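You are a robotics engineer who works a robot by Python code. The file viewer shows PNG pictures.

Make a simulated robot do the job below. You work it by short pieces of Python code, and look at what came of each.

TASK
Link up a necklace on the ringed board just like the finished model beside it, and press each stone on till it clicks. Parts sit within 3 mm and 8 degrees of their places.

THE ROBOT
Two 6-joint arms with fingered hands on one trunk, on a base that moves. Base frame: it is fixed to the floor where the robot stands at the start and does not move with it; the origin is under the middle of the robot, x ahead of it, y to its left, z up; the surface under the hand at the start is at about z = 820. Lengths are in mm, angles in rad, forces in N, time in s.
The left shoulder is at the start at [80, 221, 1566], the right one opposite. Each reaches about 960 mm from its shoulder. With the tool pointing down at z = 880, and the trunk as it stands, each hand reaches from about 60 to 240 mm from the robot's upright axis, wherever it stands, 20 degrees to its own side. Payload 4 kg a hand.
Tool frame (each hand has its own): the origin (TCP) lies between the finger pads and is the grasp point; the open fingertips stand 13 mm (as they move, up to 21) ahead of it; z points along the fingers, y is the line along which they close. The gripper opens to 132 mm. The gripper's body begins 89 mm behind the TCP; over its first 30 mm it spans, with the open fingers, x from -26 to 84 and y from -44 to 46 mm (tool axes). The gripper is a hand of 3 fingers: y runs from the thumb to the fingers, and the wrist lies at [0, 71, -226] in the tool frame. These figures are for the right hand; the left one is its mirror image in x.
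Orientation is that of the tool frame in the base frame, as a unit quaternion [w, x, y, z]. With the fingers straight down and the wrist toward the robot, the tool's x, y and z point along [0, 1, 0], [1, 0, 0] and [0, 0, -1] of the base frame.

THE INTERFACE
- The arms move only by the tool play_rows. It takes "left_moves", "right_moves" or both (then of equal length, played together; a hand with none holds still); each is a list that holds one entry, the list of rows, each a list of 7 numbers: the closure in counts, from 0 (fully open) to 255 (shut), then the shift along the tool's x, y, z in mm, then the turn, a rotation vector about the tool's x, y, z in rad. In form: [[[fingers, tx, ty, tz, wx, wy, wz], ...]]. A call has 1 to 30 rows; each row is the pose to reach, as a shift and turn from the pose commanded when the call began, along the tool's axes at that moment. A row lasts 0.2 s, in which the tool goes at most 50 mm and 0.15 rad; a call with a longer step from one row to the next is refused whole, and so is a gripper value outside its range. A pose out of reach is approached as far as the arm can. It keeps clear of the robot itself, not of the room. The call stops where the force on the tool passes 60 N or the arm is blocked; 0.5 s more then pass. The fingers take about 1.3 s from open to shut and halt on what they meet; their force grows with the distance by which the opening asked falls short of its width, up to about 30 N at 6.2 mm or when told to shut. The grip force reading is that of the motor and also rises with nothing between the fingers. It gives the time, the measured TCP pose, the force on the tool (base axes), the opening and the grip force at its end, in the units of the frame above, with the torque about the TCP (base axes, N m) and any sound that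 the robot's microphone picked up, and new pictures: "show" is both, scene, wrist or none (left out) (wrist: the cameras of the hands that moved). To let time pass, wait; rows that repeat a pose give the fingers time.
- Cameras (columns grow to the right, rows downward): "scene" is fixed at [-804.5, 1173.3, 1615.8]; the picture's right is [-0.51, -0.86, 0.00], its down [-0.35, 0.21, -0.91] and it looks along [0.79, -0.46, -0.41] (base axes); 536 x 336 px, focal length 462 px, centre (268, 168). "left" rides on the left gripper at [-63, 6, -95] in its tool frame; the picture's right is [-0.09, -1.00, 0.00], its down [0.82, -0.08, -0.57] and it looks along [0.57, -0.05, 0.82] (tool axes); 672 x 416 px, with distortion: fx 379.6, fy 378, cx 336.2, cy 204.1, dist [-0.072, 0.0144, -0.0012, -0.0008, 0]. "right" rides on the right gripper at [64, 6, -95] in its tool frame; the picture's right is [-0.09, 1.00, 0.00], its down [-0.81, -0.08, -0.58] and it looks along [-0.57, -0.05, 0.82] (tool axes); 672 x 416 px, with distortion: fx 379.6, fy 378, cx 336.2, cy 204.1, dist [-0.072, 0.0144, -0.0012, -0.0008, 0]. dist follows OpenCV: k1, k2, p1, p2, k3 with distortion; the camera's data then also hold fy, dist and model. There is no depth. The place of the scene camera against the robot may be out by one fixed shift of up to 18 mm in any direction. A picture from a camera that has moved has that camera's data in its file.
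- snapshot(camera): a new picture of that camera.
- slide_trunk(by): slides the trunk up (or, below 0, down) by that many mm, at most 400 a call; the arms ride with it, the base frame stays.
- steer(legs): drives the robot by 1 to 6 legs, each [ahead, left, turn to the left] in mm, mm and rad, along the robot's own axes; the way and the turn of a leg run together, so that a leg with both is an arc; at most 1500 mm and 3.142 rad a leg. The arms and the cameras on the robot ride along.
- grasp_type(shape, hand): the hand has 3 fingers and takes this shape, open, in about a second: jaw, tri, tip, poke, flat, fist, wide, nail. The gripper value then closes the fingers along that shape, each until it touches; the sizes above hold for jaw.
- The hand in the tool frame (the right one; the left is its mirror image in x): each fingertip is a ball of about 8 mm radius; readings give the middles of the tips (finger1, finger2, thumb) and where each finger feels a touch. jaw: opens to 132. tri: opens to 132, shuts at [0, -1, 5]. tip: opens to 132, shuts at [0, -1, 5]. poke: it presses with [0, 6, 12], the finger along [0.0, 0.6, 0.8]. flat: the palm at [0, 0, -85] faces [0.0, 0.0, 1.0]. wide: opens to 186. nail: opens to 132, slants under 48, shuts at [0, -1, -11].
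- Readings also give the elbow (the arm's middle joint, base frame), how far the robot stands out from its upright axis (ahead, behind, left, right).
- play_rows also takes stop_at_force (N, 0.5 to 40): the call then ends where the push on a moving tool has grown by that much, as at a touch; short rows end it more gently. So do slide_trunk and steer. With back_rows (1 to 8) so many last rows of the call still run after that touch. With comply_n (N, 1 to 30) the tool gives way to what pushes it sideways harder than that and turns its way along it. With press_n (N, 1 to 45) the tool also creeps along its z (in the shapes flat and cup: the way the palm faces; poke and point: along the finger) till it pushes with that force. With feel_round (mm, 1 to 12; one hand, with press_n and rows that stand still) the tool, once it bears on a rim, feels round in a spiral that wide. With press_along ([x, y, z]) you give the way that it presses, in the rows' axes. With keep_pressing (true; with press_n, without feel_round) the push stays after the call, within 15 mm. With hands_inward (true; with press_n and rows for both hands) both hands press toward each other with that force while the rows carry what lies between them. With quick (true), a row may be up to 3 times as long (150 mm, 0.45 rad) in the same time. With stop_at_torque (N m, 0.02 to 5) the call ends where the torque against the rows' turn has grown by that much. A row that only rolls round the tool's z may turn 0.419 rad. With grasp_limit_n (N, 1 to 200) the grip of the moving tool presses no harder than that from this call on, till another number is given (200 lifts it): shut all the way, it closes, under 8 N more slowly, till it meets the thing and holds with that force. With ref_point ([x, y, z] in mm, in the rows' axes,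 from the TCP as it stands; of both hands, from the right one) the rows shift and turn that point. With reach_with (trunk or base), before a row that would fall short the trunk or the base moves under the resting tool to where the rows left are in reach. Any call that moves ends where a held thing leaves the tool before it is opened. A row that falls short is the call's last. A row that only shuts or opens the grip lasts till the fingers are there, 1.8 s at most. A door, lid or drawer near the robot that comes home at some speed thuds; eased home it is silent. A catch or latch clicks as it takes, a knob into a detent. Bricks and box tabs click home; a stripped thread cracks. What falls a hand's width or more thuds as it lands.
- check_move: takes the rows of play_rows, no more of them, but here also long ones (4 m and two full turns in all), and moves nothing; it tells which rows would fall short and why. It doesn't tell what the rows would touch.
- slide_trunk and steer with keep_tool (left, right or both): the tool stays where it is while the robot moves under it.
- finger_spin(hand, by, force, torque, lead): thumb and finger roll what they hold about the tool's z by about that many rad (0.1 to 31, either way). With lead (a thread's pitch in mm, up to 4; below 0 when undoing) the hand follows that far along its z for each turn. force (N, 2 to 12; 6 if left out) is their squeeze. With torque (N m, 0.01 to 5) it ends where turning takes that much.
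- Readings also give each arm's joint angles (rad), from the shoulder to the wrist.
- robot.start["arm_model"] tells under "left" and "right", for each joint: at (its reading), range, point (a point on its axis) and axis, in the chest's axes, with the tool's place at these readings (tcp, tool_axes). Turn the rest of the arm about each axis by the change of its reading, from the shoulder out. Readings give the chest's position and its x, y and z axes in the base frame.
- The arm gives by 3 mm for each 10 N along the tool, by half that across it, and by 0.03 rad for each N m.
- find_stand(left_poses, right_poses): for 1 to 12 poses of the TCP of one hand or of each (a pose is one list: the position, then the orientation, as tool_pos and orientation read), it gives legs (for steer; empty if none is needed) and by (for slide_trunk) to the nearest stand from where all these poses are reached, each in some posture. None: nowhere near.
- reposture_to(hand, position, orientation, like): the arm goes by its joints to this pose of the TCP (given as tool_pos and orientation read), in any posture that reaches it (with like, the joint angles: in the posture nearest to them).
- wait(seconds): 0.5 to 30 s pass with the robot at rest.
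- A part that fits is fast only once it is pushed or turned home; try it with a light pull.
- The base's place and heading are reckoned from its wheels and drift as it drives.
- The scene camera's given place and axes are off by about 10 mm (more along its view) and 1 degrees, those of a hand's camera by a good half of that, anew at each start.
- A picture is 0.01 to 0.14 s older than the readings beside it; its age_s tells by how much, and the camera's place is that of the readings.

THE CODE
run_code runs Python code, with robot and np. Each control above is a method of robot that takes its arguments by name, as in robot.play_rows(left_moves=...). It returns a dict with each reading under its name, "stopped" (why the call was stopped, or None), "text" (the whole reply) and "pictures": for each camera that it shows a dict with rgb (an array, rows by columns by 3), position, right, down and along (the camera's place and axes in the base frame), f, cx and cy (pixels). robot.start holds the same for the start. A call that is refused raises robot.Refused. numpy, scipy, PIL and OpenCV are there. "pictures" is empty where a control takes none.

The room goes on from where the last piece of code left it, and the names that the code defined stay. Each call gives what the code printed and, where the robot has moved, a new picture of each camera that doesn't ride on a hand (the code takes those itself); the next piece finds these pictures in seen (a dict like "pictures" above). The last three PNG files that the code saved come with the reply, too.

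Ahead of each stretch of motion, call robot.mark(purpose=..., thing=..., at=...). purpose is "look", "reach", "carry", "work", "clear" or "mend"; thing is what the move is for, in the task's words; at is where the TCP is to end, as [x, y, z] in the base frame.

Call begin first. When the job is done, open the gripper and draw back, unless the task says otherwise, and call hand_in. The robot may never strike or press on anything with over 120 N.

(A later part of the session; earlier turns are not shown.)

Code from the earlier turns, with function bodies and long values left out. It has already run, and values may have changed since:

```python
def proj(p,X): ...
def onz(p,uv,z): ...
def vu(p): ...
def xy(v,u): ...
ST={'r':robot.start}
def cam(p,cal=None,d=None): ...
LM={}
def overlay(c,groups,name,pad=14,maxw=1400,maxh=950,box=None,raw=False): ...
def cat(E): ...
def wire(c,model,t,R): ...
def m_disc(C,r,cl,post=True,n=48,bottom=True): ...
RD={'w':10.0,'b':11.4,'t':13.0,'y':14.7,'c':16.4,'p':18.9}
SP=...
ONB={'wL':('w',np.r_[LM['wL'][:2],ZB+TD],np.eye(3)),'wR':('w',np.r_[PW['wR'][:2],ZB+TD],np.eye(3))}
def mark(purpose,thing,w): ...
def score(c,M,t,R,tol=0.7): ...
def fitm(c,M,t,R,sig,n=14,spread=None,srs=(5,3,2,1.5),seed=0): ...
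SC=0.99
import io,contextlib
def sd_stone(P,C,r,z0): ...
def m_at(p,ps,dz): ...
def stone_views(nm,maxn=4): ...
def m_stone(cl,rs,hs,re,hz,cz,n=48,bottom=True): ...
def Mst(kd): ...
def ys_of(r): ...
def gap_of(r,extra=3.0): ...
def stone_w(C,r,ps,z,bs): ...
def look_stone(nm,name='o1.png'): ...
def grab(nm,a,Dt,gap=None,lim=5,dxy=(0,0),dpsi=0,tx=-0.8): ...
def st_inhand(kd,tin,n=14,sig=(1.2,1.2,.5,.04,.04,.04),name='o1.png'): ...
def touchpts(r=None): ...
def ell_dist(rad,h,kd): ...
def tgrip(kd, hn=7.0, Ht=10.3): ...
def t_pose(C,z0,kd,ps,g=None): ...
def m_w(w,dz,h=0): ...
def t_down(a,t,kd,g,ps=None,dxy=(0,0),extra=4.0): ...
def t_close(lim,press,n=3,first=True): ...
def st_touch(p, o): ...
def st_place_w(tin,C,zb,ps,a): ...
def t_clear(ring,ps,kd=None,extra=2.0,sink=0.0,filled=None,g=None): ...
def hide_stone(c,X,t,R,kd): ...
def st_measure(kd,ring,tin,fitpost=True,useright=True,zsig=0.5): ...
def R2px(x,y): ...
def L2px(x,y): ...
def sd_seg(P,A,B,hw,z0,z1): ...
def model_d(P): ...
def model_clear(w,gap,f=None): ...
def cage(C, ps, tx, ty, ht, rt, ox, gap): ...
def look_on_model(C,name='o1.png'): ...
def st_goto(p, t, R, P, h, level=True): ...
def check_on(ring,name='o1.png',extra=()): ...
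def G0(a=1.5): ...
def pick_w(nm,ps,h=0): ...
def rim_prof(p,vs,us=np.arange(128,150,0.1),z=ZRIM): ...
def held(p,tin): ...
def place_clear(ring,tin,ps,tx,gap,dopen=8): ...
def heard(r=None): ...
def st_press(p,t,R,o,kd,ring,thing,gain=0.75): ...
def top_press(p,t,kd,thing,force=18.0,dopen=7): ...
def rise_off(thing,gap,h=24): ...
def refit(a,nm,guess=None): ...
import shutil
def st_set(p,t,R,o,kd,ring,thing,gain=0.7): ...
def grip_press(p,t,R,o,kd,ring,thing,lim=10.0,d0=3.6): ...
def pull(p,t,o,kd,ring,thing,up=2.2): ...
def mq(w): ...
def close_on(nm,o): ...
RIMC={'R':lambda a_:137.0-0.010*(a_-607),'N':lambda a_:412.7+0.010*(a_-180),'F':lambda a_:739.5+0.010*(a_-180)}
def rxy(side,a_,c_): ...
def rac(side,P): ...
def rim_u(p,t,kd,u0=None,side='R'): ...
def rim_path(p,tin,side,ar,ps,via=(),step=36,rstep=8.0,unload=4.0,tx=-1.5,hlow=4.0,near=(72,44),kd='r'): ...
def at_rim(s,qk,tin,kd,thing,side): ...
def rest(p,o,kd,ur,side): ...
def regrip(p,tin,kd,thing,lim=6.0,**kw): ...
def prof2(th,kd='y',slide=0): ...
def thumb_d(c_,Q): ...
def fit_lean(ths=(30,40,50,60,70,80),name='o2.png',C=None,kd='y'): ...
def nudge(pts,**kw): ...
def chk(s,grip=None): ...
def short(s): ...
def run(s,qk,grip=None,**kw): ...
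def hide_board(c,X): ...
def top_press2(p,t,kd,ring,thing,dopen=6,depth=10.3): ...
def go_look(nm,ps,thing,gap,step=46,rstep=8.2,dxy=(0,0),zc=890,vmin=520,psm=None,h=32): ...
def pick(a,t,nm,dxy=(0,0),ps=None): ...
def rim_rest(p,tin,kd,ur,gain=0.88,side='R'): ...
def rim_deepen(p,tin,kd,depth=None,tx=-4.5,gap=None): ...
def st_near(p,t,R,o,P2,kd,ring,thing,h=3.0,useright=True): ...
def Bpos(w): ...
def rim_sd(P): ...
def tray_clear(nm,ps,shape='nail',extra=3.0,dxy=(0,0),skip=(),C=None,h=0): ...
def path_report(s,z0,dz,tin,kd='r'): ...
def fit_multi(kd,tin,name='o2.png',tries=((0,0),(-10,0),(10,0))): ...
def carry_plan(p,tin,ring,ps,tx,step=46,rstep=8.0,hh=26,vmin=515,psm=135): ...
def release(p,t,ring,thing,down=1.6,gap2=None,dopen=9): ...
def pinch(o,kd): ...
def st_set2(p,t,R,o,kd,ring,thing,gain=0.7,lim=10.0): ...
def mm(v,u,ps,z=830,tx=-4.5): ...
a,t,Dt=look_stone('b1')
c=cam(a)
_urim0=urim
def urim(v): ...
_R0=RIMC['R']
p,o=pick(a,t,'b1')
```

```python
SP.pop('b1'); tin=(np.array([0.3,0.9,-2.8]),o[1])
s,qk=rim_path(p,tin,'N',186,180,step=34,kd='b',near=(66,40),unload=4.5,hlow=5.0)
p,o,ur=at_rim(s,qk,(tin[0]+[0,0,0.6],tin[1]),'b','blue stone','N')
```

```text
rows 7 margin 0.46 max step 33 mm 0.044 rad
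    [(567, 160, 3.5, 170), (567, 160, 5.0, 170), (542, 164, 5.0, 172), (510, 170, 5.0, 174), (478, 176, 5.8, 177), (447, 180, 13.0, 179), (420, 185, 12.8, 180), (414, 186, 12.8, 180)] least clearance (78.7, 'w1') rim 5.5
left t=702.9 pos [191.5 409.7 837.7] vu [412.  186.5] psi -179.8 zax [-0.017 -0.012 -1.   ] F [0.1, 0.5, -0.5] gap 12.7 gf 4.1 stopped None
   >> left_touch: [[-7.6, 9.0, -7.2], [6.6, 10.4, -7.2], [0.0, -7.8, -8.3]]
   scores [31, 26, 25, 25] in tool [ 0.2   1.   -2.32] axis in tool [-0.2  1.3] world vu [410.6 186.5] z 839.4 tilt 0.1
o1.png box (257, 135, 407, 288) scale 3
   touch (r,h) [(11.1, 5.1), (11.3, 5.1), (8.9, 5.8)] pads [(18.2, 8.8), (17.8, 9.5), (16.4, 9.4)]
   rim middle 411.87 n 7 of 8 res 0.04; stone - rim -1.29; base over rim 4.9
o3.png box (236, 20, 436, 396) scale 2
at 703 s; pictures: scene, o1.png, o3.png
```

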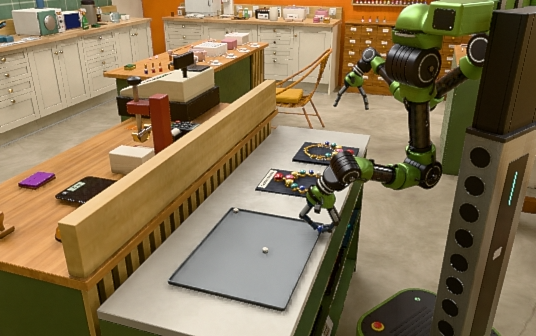

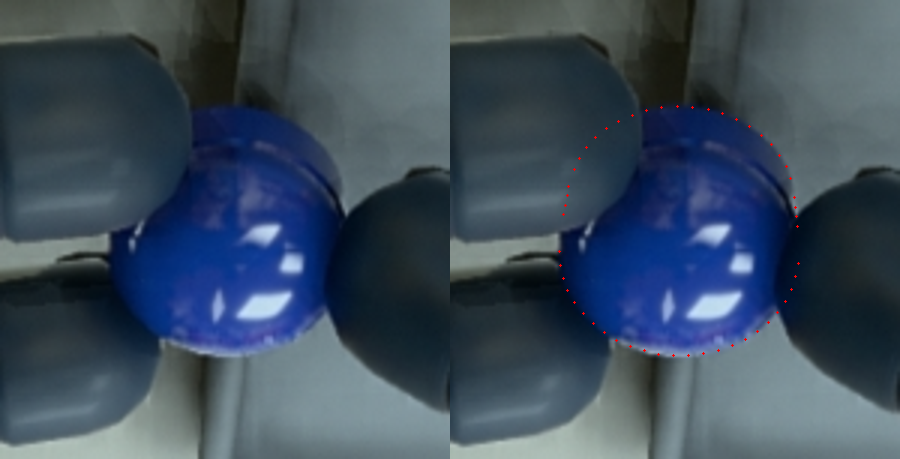

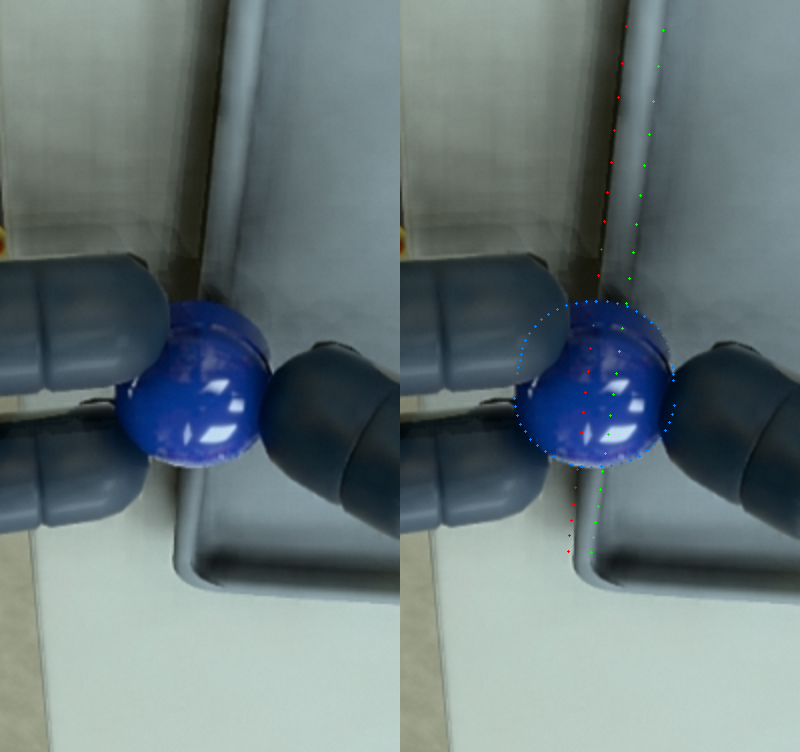

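```python
p,o,ur=rest(p,o,'b',ur,'N')
```

```text
left t=704.3 pos [191.4 410.  832.2] vu [412.1 186.8] psi -179.9 zax [-0.021 -0.012 -1.   ] F [-0.1, -0.7, 0.5] gap 12.7 gf 4.0 stopped stopped in row 5 (left hand): the force on the tool changed by as much as was asked; the commanded pose now lies on the row's line, as far along as the tool got
   >> left_touch: [[-6.9, 8.8, -7.1], [6.7, 10.1, -6.2], [0.8, -8.4, -9.8]]
   scores [28, 24, 21, 21] in tool [ 0.33  0.99 -2.32] axis in tool [-0.2  1.3] world vu [410.8 186.8] z 834.2 tilt 0.1
o2.png box (257, 135, 407, 288) scale 3
   touch (r,h) [(10.5, 5.0), (11.0, 4.1), (9.6, 7.3)] pads [(18.3, 8.8), (17.7, 9.5), (16.4, 9.4)]
   rim middle 411.23 n 8 of 9 res 0.20; stone - rim -0.41; base over rim -0.3
o3.png box (236, 20, 436, 396) scale 2
at 704 s; pictures: scene, o2.png, o3.png
```

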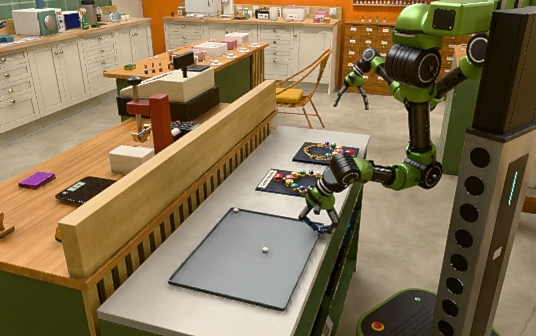

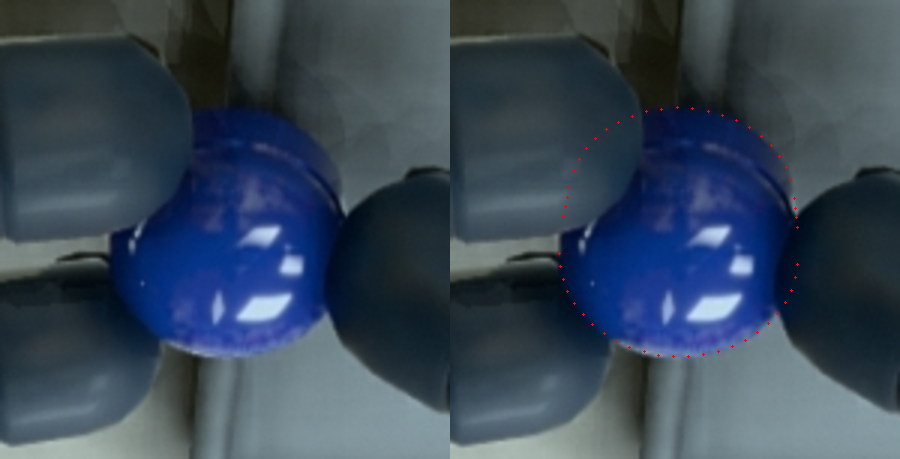

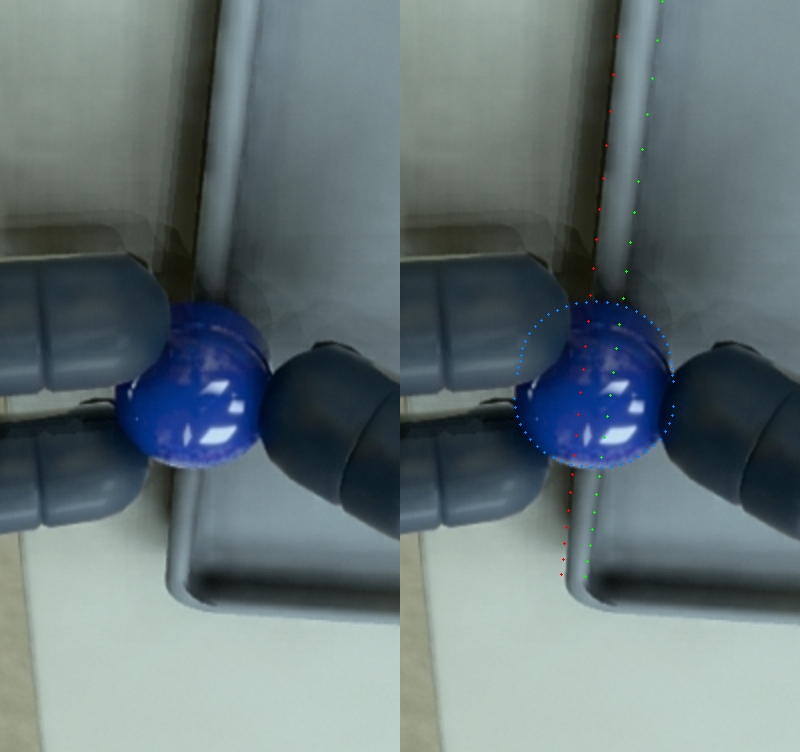

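```python
p,o,ok=regrip(p,o,'b','blue stone'); print(ok)
for ps in (60,70,80,90,100,110): print(ps,place_clear('bL',o,ps,-4.5,ST['r']['left_finger_gap'],dopen=9))
```

```text
depth 5.7
left t=706.5 pos [192.5 409.7 826.2] vu [412.7 185.9] psi -179.8 zax [-0.056 -0.049 -0.997] F [0.0, 0.3, 0.6] gap 18.2 gf 0.1 stopped None
   scores [34, 33, 32, 32] in tool [-0.52  1.44 -8.6 ] axis in tool [-0.   4.3] world vu [411.4 186.9] z 835.2 tilt 0.1
o2.png box (252, 145, 406, 303) scale 3
   touch (r,h) [None, None, None] pads [(19.7, 3.1), (19.7, 4.0), (19.7, 1.7)]
left t=707.6 pos [192.4 409.8 826.1] vu [412.7 186. ] psi -179.8 zax [-0.056 -0.049 -0.997] F [-0.1, -0.2, 0.5] gap 12.6 gf 6.1 stopped None
   >> left_touch: [[-8.4, 8.7, -10.9], [6.9, 10.1, -11.8], [0.9, -8.8, -12.4]]
   scores [28, 25, 28, 23] in tool [-0.58  1.18 -9.16] axis in tool [-0.1  4.2] world vu [411.7 187. ] z 835.6 tilt 0.1
o2.png box (253, 146, 408, 304) scale 3
   touch (r,h) [(10.7, 2.3), (11.5, 3.3), (10.3, 2.5)] pads [(17.7, 3.1), (17.9, 3.0), (16.3, 2.1)]
True
60 ([('tL', 0.5), ('wL', 1.0)], 0.31, 0.24)
70 ([('tL', 1.4), ('wL', 3.6)], 0.4, 0.33)
80 ([('tL', 1.4), ('tL', 4.5)], 0.48, 0.41)
90 ([('tL', 1.3), ('tL', 4.5)], 0.55, 0.47)
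100 ([('tL', 0.8), ('tL', 4.5)], 0.44, 0.41)
110 ([('tL', -1.0), ('tL', 3.2)], 0.26, 0.24)
at 708 s; pictures: scene, o1.png, o2.png
```

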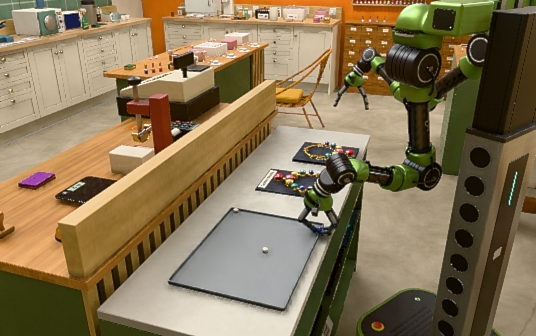

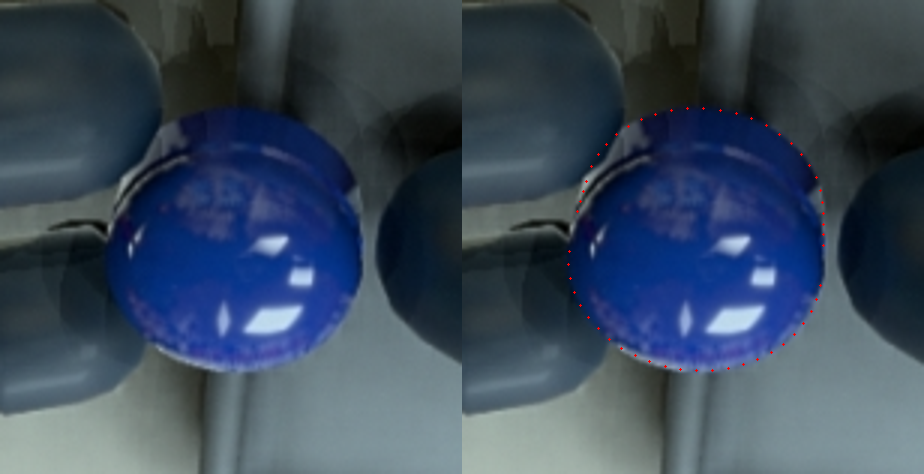

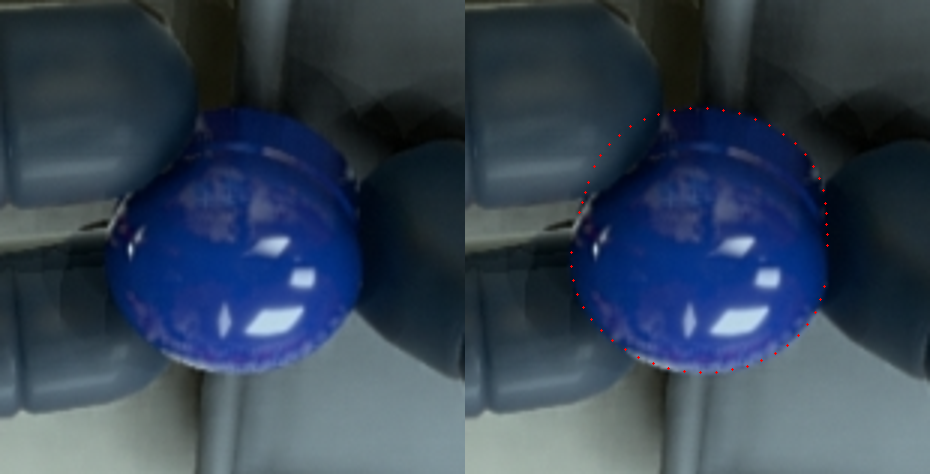

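```python
tin=(np.array([-0.55,1.25,-8.9]),o[1])
s,qk,wh=carry_plan(p,tin,'bL',83,-4.5,vmin=525)
sh=short(s); print(sh)
if sh is None:
    mark('carry','blue stone',wh-[0,0,31,0,0,0]); r=run(s,qk)
    p,t,R,o,P2=st_measure('b','bL',tin,useright=False)
```

```text
rows 18 margin 0.31 max step 45 mm 0.138 rad
    [(415, 185, 830, 180), (437, 154, 855, 171), (476, 99, 864, 155), (514, 44, 872, 139), (529, -43, 875, 126), (533, -133, 875, 114), (537, -224, 875, 103), (542, -315, 873, 92), (545, -379, 871, 84)] model clearance 23.5
None
left t=712.5 pos [660.2  67.5 871.2] vu [ 545.3 -378.3] psi 83.3 zax [-0.039  0.067 -0.997] F [-0.3, -1.0, 0.1] gap 11.2 gf 4.2 stopped None
   >> left_touch: [[-8.4, 8.0, -12.0], [7.0, 9.9, -11.9], [1.0, -7.8, -11.3]]
   score 28 of 54   pose vu [ 544.53 -378.34] z 881.46 dir -137.48 pitch(up+) -0.2 roll(left up+) -0.2
   in tool [-0.19  1.22 -9.41] axis in tool (deg) [-0.4  4.2] px [330.4 233.9]
   coarse score 122 of 168 true-read [-0.04  2.24] 0.16
   joint: inliers [(32, 33), (121, 151), (10, 15), (0, 0)] tip res [] d [0.01 0.06 0.06] din [-0.04  0.   -0.08] [0.  0.1 0. ] scale -0.0000
   pose vu [ 544.59 -376.05] z 881.75 dir -137.46 pitch(up+) -0.0 roll(left up+) -0.3
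   post refit moves [-0.02 -0.23] score 38 of 84 post - ring [-0.26  0.49]
   stone - post [-0.69  3.04] bottom over tip 27.85 over seat 34.05 bias [-0.59  6.3 ] 1.41
o1.png box (242, 97, 429, 291) scale 4
at 712 s; pictures: scene, o1.png
```

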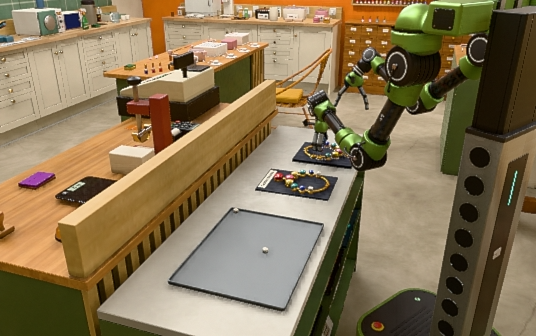

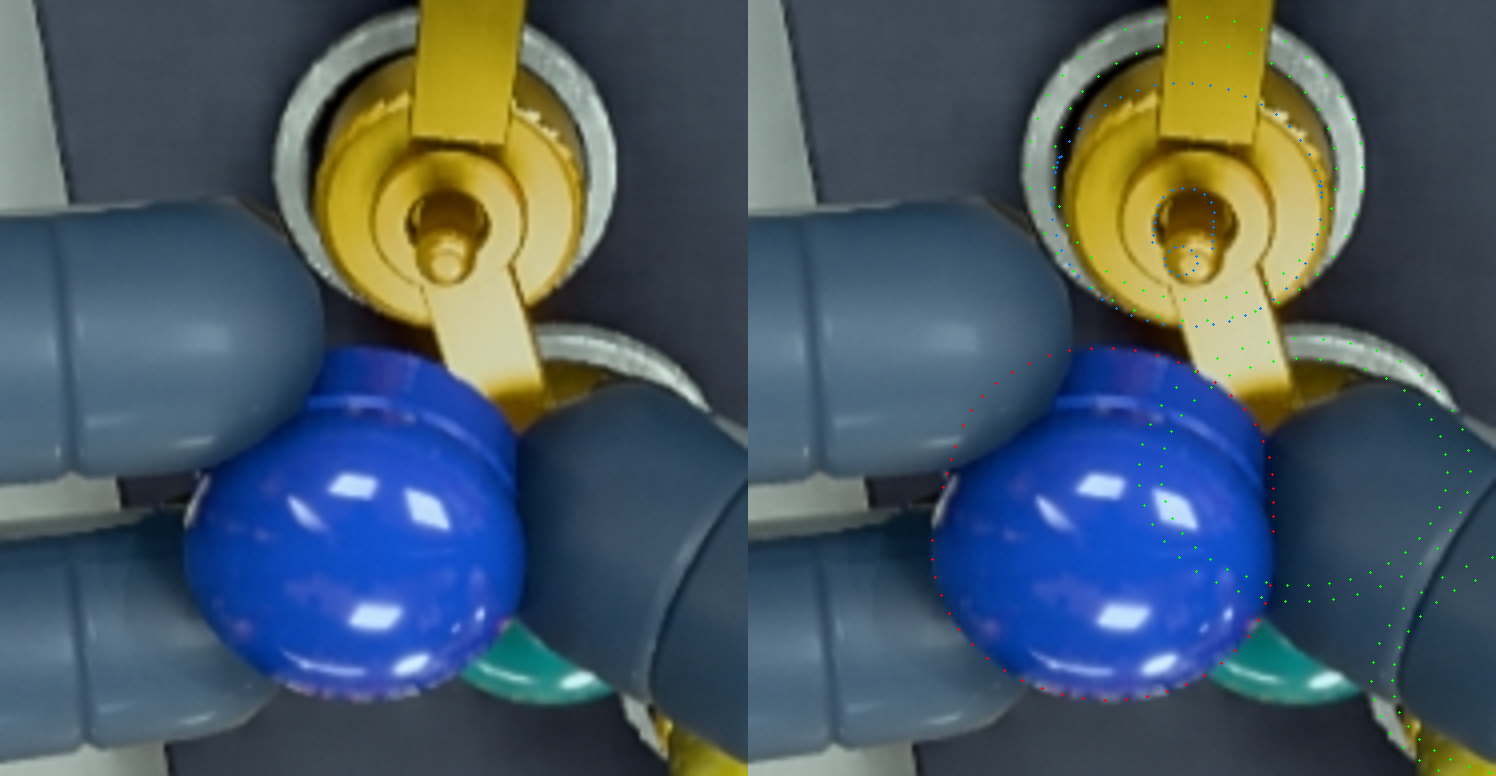

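```python
def post_refit(p,t,R,kd,ring,starts=((0,0),(0,-0.7),(0,0.7),(0.7,0),(-0.7,0))):
    c=cam(p); k_,P,RP=ONB[ring]
    M0=lambda cl:(lambda X,T:(X*SC,T))(*cat(m_disc([0,0],RD[k_],cl/SC,bottom=False)))
    def Mv(cl):
        X,T=M0(cl); m_=~hide_stone(c,X+P,t,R,kd); return X[m_],T[m_]
    res=[]
    for d in starts:
        with contextlib.redirect_stdout(io.StringIO()): P3,_=fitm(c,Mv,P+np.r_[xy(*d),0],np.eye(3),sig=(.7,.7,.02,.001,.001,.001),n=12,srs=(3,2,1.5))
        res.append((score(c,Mv,P3,np.eye(3)),P3)); print('   ',d,round(res[-1][0],1),vu(P3-P).round(2))
    P3=max(res,key=lambda x:x[0])[1]; uv=proj(c,P3+[0,0,3]).astype(int)
    overlay(c,[wire(c,M0,P3,np.eye(3))],'o1.png',box=(uv[0]-50,uv[1]-50,uv[0]+50,uv[1]+50),raw=True,maxw=1600,maxh=800); return P3
P3=post_refit(p,t,R,'b','bL'); print(vu(P3-LM['bL']),vu(P3-P2))
```

```text
(0, 0) 37.5 [-0.02 -0.23]
    (0, -0.7) 48.4 [-0.21 -1.23]
    (0, 0.7) 36.4 [-0.11 -0.18]
    (0.7, 0) 36.8 [ 0.06 -0.22]
    (-0.7, 0) 36.8 [-0.53 -0.17]
o1.png box (np.int64(303), np.int64(104), np.int64(403), np.int64(204)) scale 8
[-0.44505412 -0.51292574] [-0.18956564 -1.00286791]
at 712 s; pictures: o1.png
```

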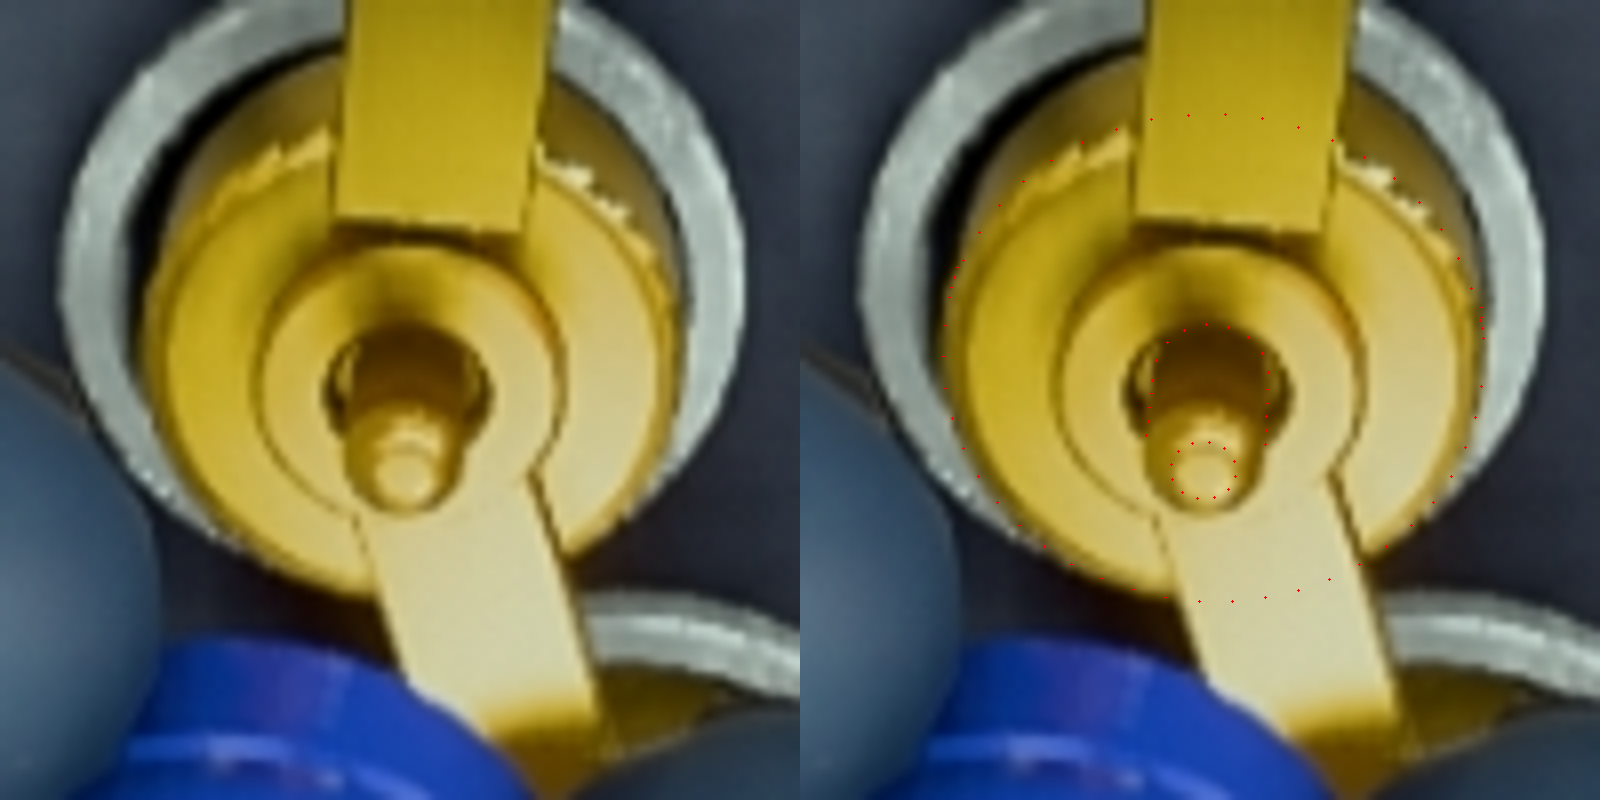

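```python
P3=P3+np.r_[xy(-0.1,0),0]; ONB['bL']=(ONB['bL'][0],P3,ONB['bL'][2])
p,t,R,o,P2=st_near(p,t,R,o,P3,'b','bL','blue stone',useright=False); st_touch(p,o)
```

```text
left t=713.8 pos [663.5  64.5 846.4] vu [ 545.8 -382.7] psi 83.3 zax [-0.041  0.067 -0.997] F [0.5, -1.0, -0.9] gap 11.2 gf 4.1 stopped None
   >> left_touch: [[-8.0, 8.4, -12.3], [7.0, 9.9, -11.6], [1.3, -8.4, -11.9]]
   score 31 of 54   pose vu [ 545.53 -382.64] z 856.71 dir -137.50 pitch(up+) -0.0 roll(left up+) -0.5
   in tool [-0.28  1.22 -9.55] axis in tool (deg) [-0.6  4.1] px [330.4 233.9]
   coarse score 81 of 109 true-read [-0.13  1.96] 0.16
   joint: inliers [(32, 32), (92, 103), (5, 7), (0, 0)] tip res [] d [0.02 0.02 0.  ] din [-0.01  0.01 -0.01] [-0.  0.  0.] scale 0.0000
   pose vu [ 545.44 -380.66] z 856.88 dir -137.38 pitch(up+) 0.0 roll(left up+) -0.5
   stone - post [ 0.44 -0.55] bottom over tip 2.98 over seat 9.18 bias [-0.21  5.75] 1.31
o1.png box (242, 137, 419, 291) scale 4
   touch (r,h) [(10.4, 3.3), (11.2, 2.6), (9.9, 1.6)] pads [(16.1, 2.2), (17.1, 2.3), (16.3, 1.7)]
at 714 s; pictures: scene, o1.png
```

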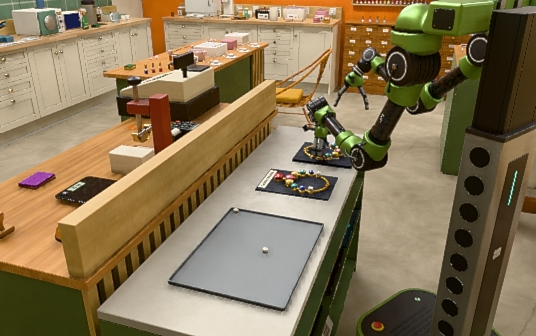

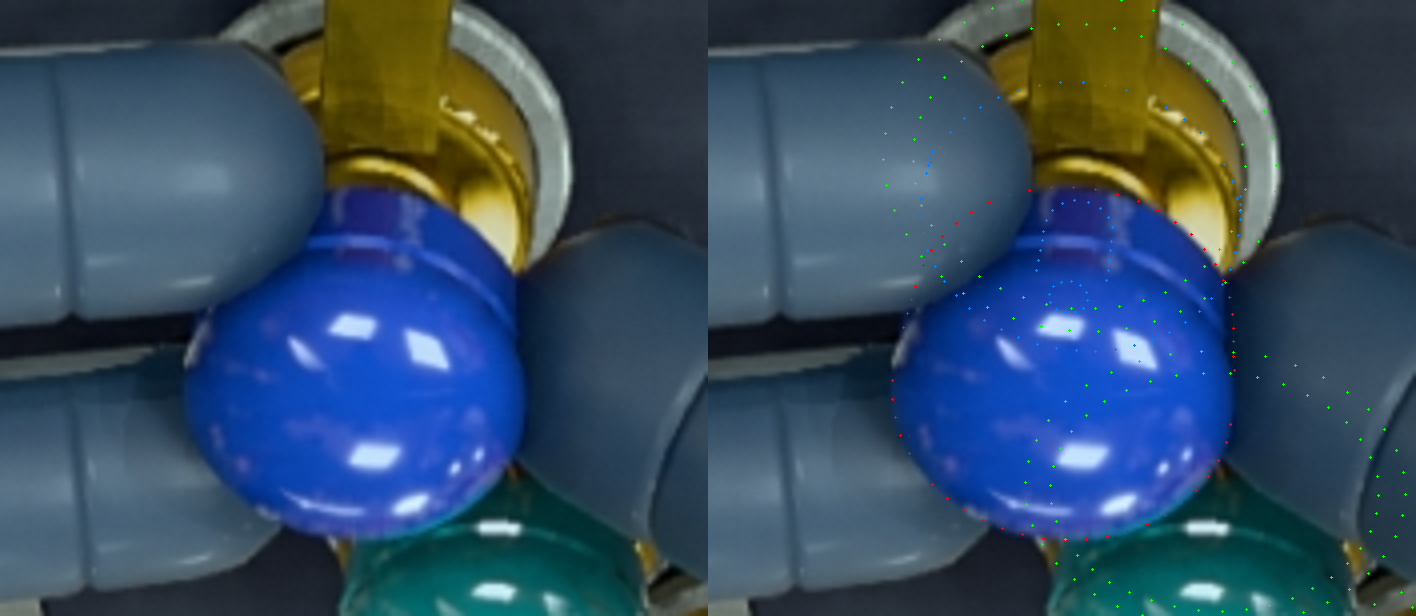

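```python
p,t,R,o=st_set2(p,t,R,o,'b','bL','blue stone',lim=8.0)
```

```text
left t=716.3 pos [665.5  64.8 842.2] vu [ 547.5 -383.8] psi 83.3 zax [-0.041  0.067 -0.997] F [-0.1, -0.2, 0.5] gap 11.2 gf 7.8 stopped stopped in row 9 (left hand): the force on the tool changed by as much as was asked; the commanded pose now lies on the row's line, as far along as the tool got
   >> left_touch: [[-8.4, 7.9, -11.9], [6.6, 9.0, -10.4], [1.3, -7.8, -13.4]]
   score 30 of 54   pose vu [ 546.54 -382.66] z 851.26 dir -137.48 pitch(up+) 0.5 roll(left up+) -0.6
   in tool [-0.27  1.37 -9.89] axis in tool (deg) [-1.   4.5] px [329.7 234.6]
   coarse score 69 of 92 true-read [-0.84  2.71] -0.75
   joint: inliers [(32, 33), (75, 84), (3, 3), (0, 0)] tip res [] d [0.02 0.04 0.01] din [-0.03  0.   -0.05] [0.1 0.1 0. ] scale -0.0000
   pose vu [ 545.78 -379.93] z 850.57 dir -137.36 pitch(up+) 0.7 roll(left up+) -0.6
   stone - post [0.79 0.17] bottom over tip -3.33 over seat 2.87 bias [0.42 5.99] -1.19
o1.png box (241, 150, 422, 292) scale 4
   touch (r,h) [(10.3, 2.6), (10.3, 0.9), (9.6, 2.7)] pads [(16.0, 2.0), (17.0, 1.8), (16.0, 1.8)]
IN snap False
at 716 s; pictures: scene, o3.png, o1.png
```

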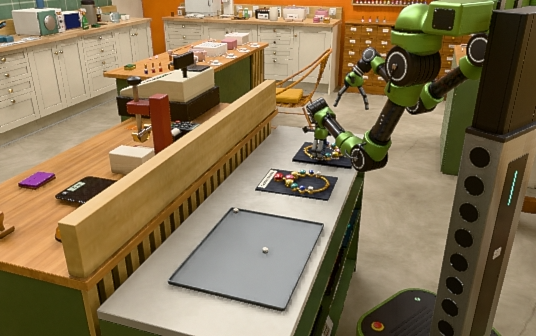

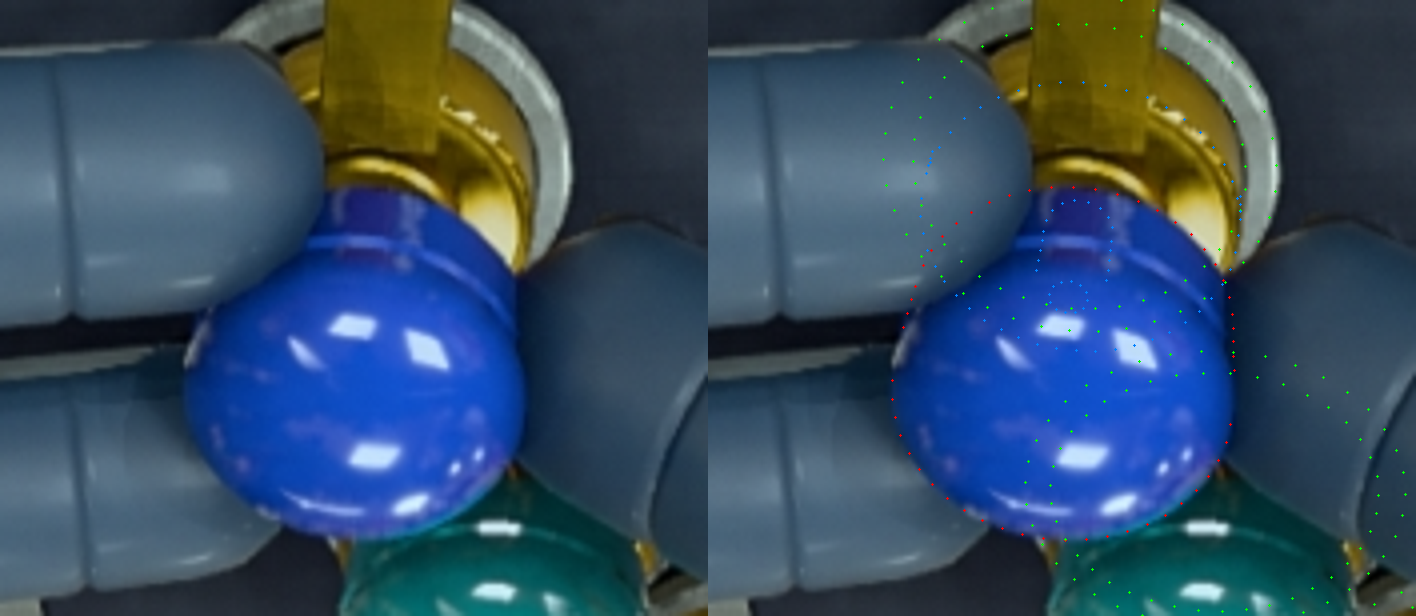

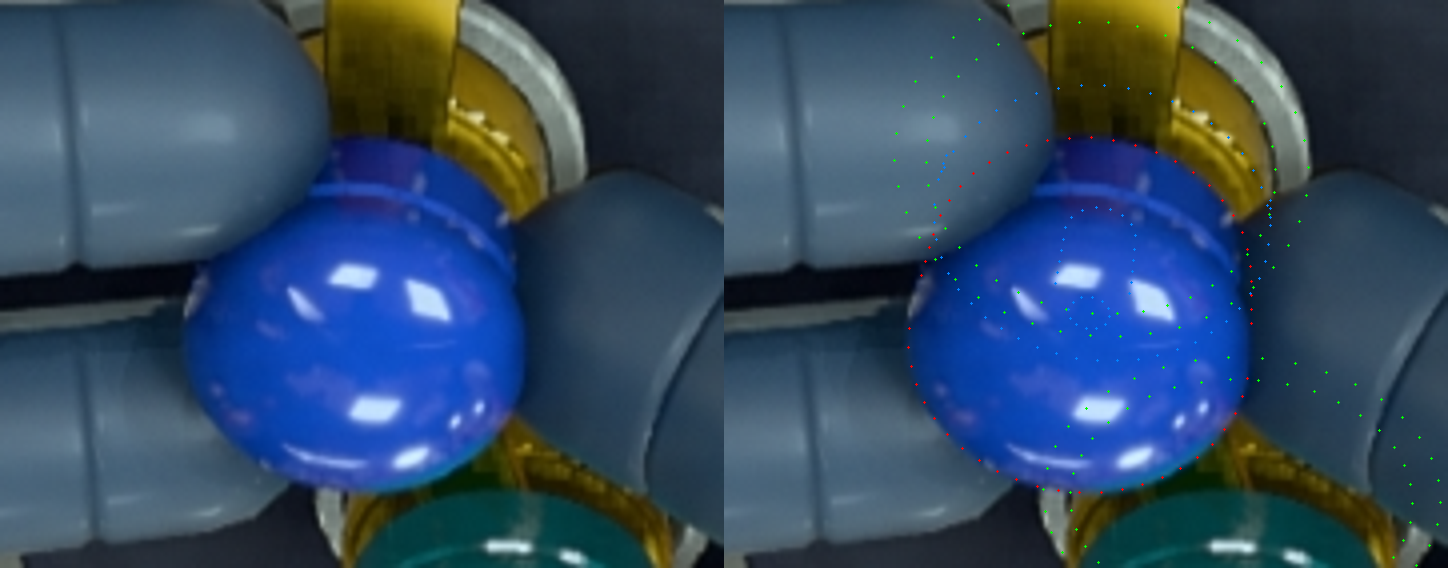

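```python
p,t,R,o,sn=grip_press(p,t,R,o,'b','bL','blue stone'); print('snap',sn)
if sn: p,t,R,o=pull(p,t,o,'b','bL','blue stone')
```

```text
left t=717.6 pos [663.2  64.8 840. ] vu [ 545.8 -382.3] psi 83.3 zax [-0.037  0.068 -0.997] F [-1.1, 1.0, 9.4] gap 11.2 gf 9.6 stopped None
   >> left_touch: [[-7.8, 7.5, -10.3], [8.4, 8.3, -9.0], [1.1, -7.6, -13.8]]
   score 28 of 54   pose vu [ 544.89 -381.94] z 850.54 dir -137.50 pitch(up+) 0.9 roll(left up+) -0.8
   in tool [  0.04   1.36 -10.48] axis in tool (deg) [-1.5  4.6] px [329.5 236.9]
   coarse score 61 of 89 true-read [-0.37  1.63] -0.86
   joint: inliers [(32, 33), (68, 79), (2, 3), (0, 0)] tip res [] d [0.01 0.03 0.07] din [-0.08  0.04 -0.12] [0.1 0.2 0. ] scale 0.0000
   pose vu [ 544.64 -380.28] z 849.88 dir -137.38 pitch(up+) 1.1 roll(left up+) -0.9
   stone - post [-0.35 -0.17] bottom over tip -4.02 over seat 2.18 bias [-0.13  5.7 ] 2.89
o1.png box (241, 150, 420, 295) scale 4
   touch (r,h) [(9.9, 0.4), (11.0, -1.3), (9.3, 2.4)] pads [(16.1, 2.3), (16.0, 1.7), (14.5, 1.0)]
snap False
at 718 s; pictures: scene, o1.png
```

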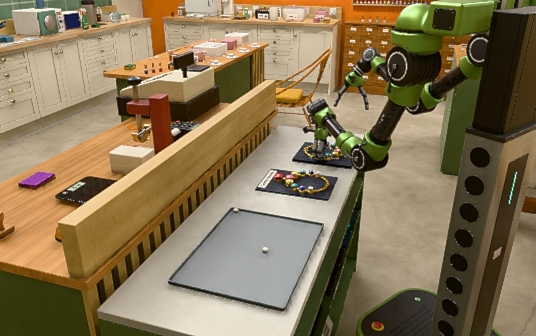

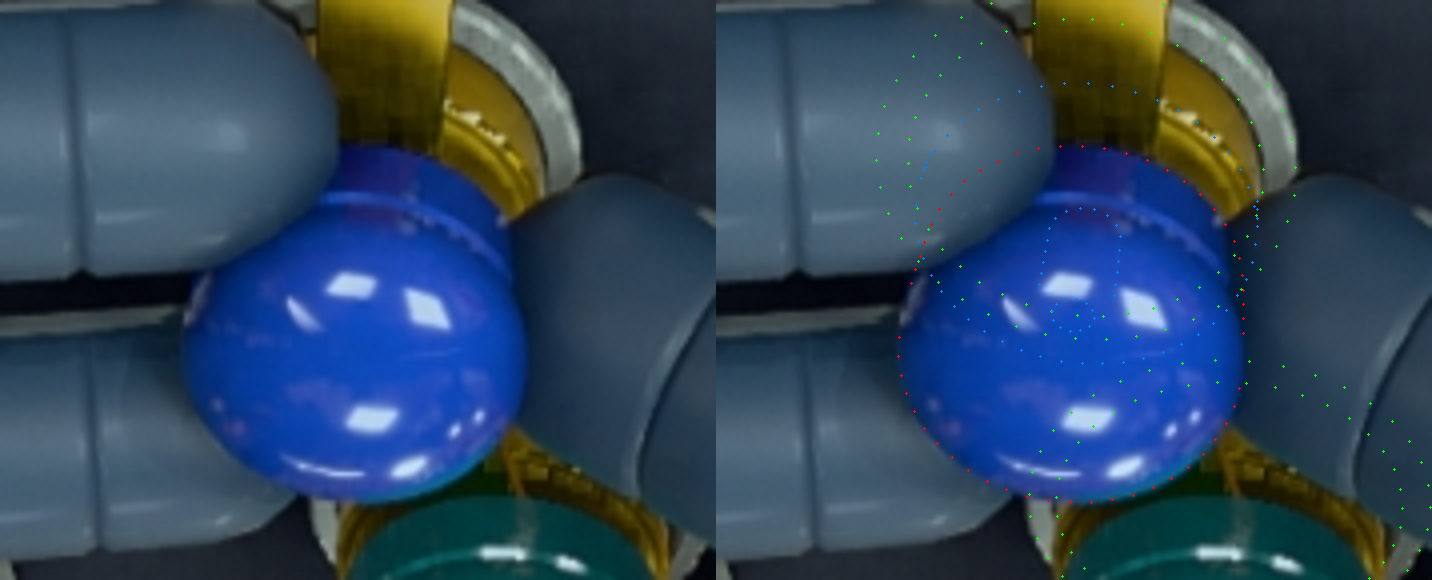

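```python
t[2]=849.5; sn2=top_press2(p,t,'b','bL','blue stone',dopen=9); print('snap by top press',sn2)
```

```text
left t=721.3 pos [663.2  65.  861.2] vu [ 545.9 -382.1] psi 83.4 zax [-0.014  0.025 -1.   ] F [0.2, -0.7, -0.4] gap 0.0 gf 10.0 stopped None
   coarse score 109 of 148 true-read [-0.25  2.42] -0.15
   score 19 of 54   pose vu [ 544.6  -380.21] z 849.33 dir -40.59 pitch(up+) -0.4 roll(left up+) 0.3
   top in tool [-0.3 -0.6 -1.3]
o1.png box (200, 60, 470, 330) scale 2
left t=723.3 pos [665.1  63.7 855.7] vu [ 546.5 -384.3] psi 83.2 zax [-0.011  0.028 -1.   ] F [0.9, -1.1, 10.6] gap 0.0 gf 10.0 stopped None
   >> left_touch: [-, -, [1.1, 1.1, -9.5]]
   >> heard: snap
snap by top press True
at 723 s; pictures: scene, o1.png
```

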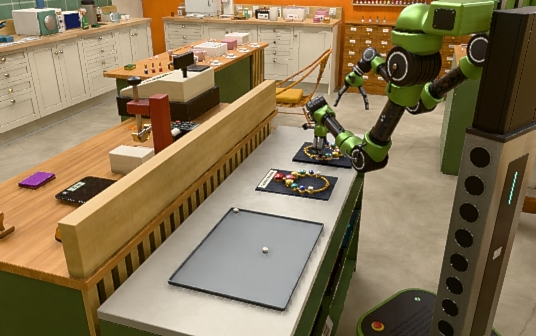

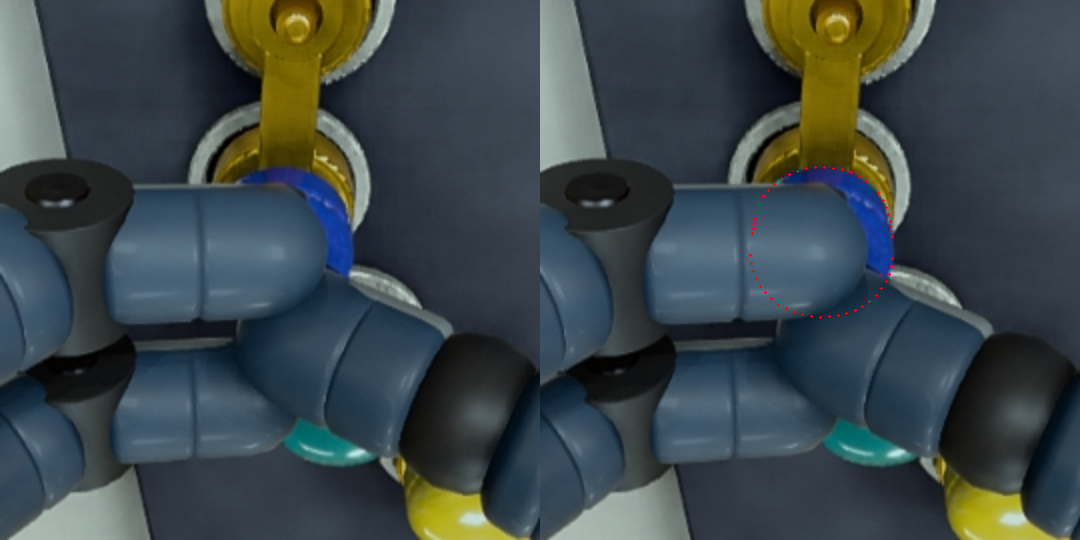

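```python
rise_off('blue stone',20,h=28)
p=check_on('bL',extra=('tL',))
for ps in (160,170,180,190): print(ps,tray_clear('w2',ps,extra=4.5)[1:],round(float(m_w(pick_w('w2',ps),0)),2),round(float(m_w(pick_w('w2',ps,32),0)),2))
```

```text
left t=724.6 pos [663.1  63.9 878.6] vu [ 545.1 -382.9] psi 83.4 zax [-0.012  0.026 -1.   ] F [0.2, 0.1, -0.9] gap 19.6 gf 0.0 stopped None
   coarse score 165 of 230 true-read [-0.07  1.92] -0.66
   score 47 of 54   pose vu [ 545.12 -379.56] z 848.69 dir -40.59 pitch(up+) 0.2 roll(left up+) 0.0
   bL stone - ring [-0.4  0. ] z 848.7 if seated [-0.6  0. ]
   score 33 of 54   pose vu [ 512.85 -389.26] z 848.40 dir -40.59 pitch(up+) -0.0 roll(left up+) -0.2
   tL stone - ring [-0.5  0.8] z 848.4 if seated [-0.5  0.8]
o1.png box (136, 0, 536, 330) scale 2
160 (65.9, 'rim') 0.39 0.32
170 (65.6, 'rim') 0.43 0.41
180 (66.6, 'rim') 0.44 0.44
190 (65.5, 'rim') 0.46 0.45
at 725 s; pictures: scene, o1.png
```

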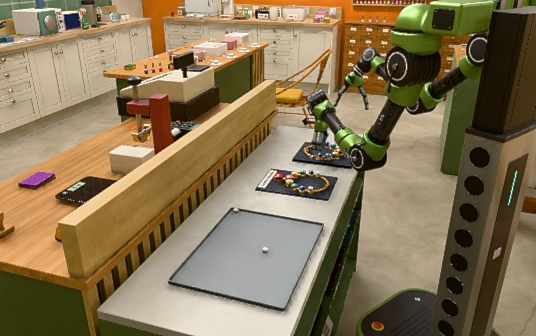

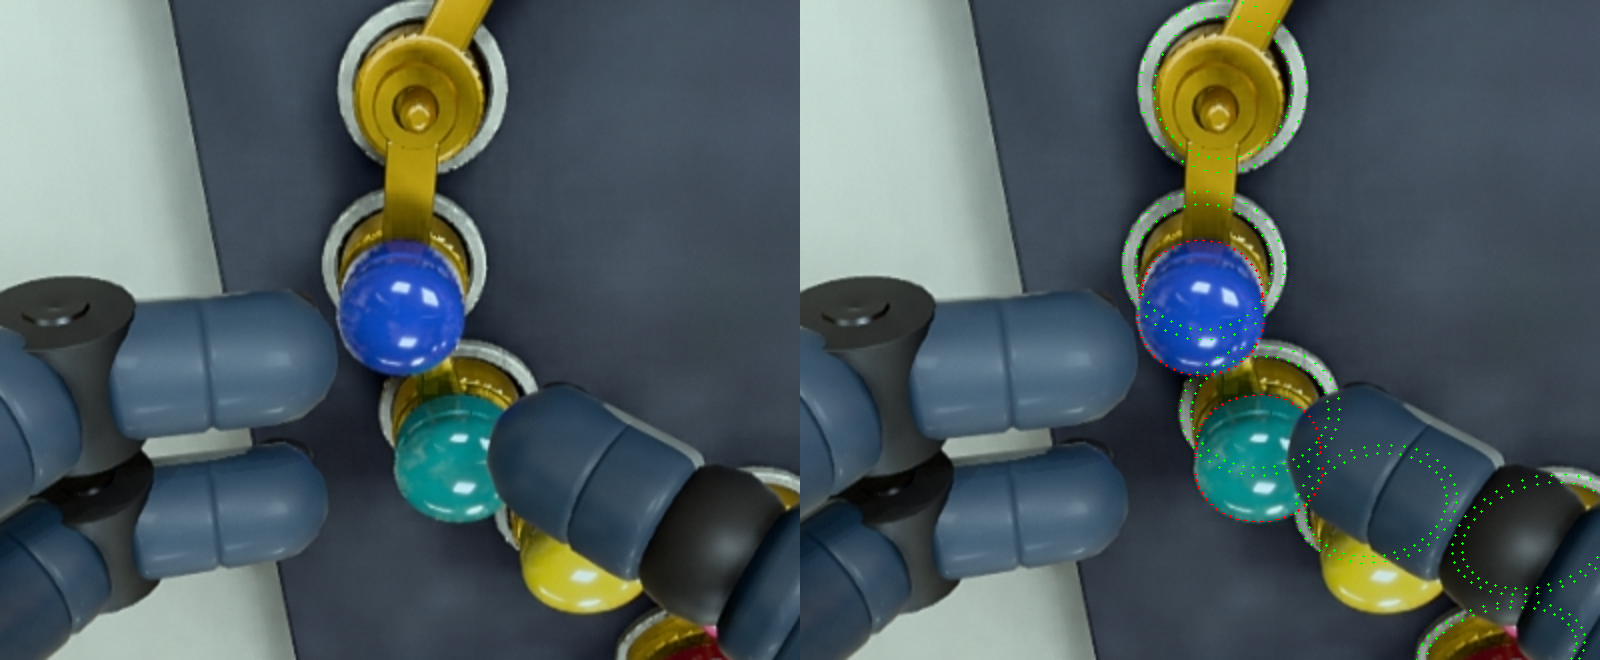

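```python
P3=post_refit(p,np.array([0,0,0.]),np.eye(3),'w','wL'); print(vu(P3-LM['wL']).round(2)); shutil.copy('o1.png','o2.png')
ONB['wL']=(ONB['wL'][0],P3,ONB['wL'][2])
a,t,Dt=go_look('w2',172,'white stone',19.5,step=46)
```

```text
(0, 0) 57.0 [-0.35 -0.2 ]
    (0, -0.7) 57.1 [-0.35 -0.22]
    (0, 0.7) 46.7 [-0.51  0.66]
    (0.7, 0) 53.9 [-0.24 -0.16]
    (-0.7, 0) 57.4 [-0.38 -0.21]
o1.png box (np.int64(294), np.int64(5), np.int64(394), np.int64(105)) scale 8
[-0.83  0.64]
   rows 19 margin 0.32 max step 45 mm 0.110 rad
    False [(545, -382, 880, 84, -2), (545, -319, 887, 91, -2), (545, -228, 891, 103, -2), (546, -137, 891, 116, -2), (546, -47, 891, 129, -2), (546, 44, 890, 141, -2), (546, 135, 888, 154, -2), (546, 225, 882, 165, -2), (547, 309, 864, 171, -2), (547, 335, 856, 172, -2)]
left t=729.6 pos [193.2 611.4 854.1] vu [544.5 338.6] psi -187.7 zax [-0.019 -0.017 -1.   ] F [-0.4, -0.6, 0.2] gap 20.2 gf 0.1 stopped None
   score 37 of 54   pose vu [541.83 336.56] z 825.75 dir -40.59 pitch(up+) -0.0 roll(left up+) -0.0
   stone vu [541.8 336.5] in tool [ 1.94  0.71 28.18] bias [-3.1  3.1] -2.4 [0.3  0.18 0.23]
o1.png box (0, 0, 672, 416) scale 2
at 730 s; pictures: scene, o2.png, o1.png
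```

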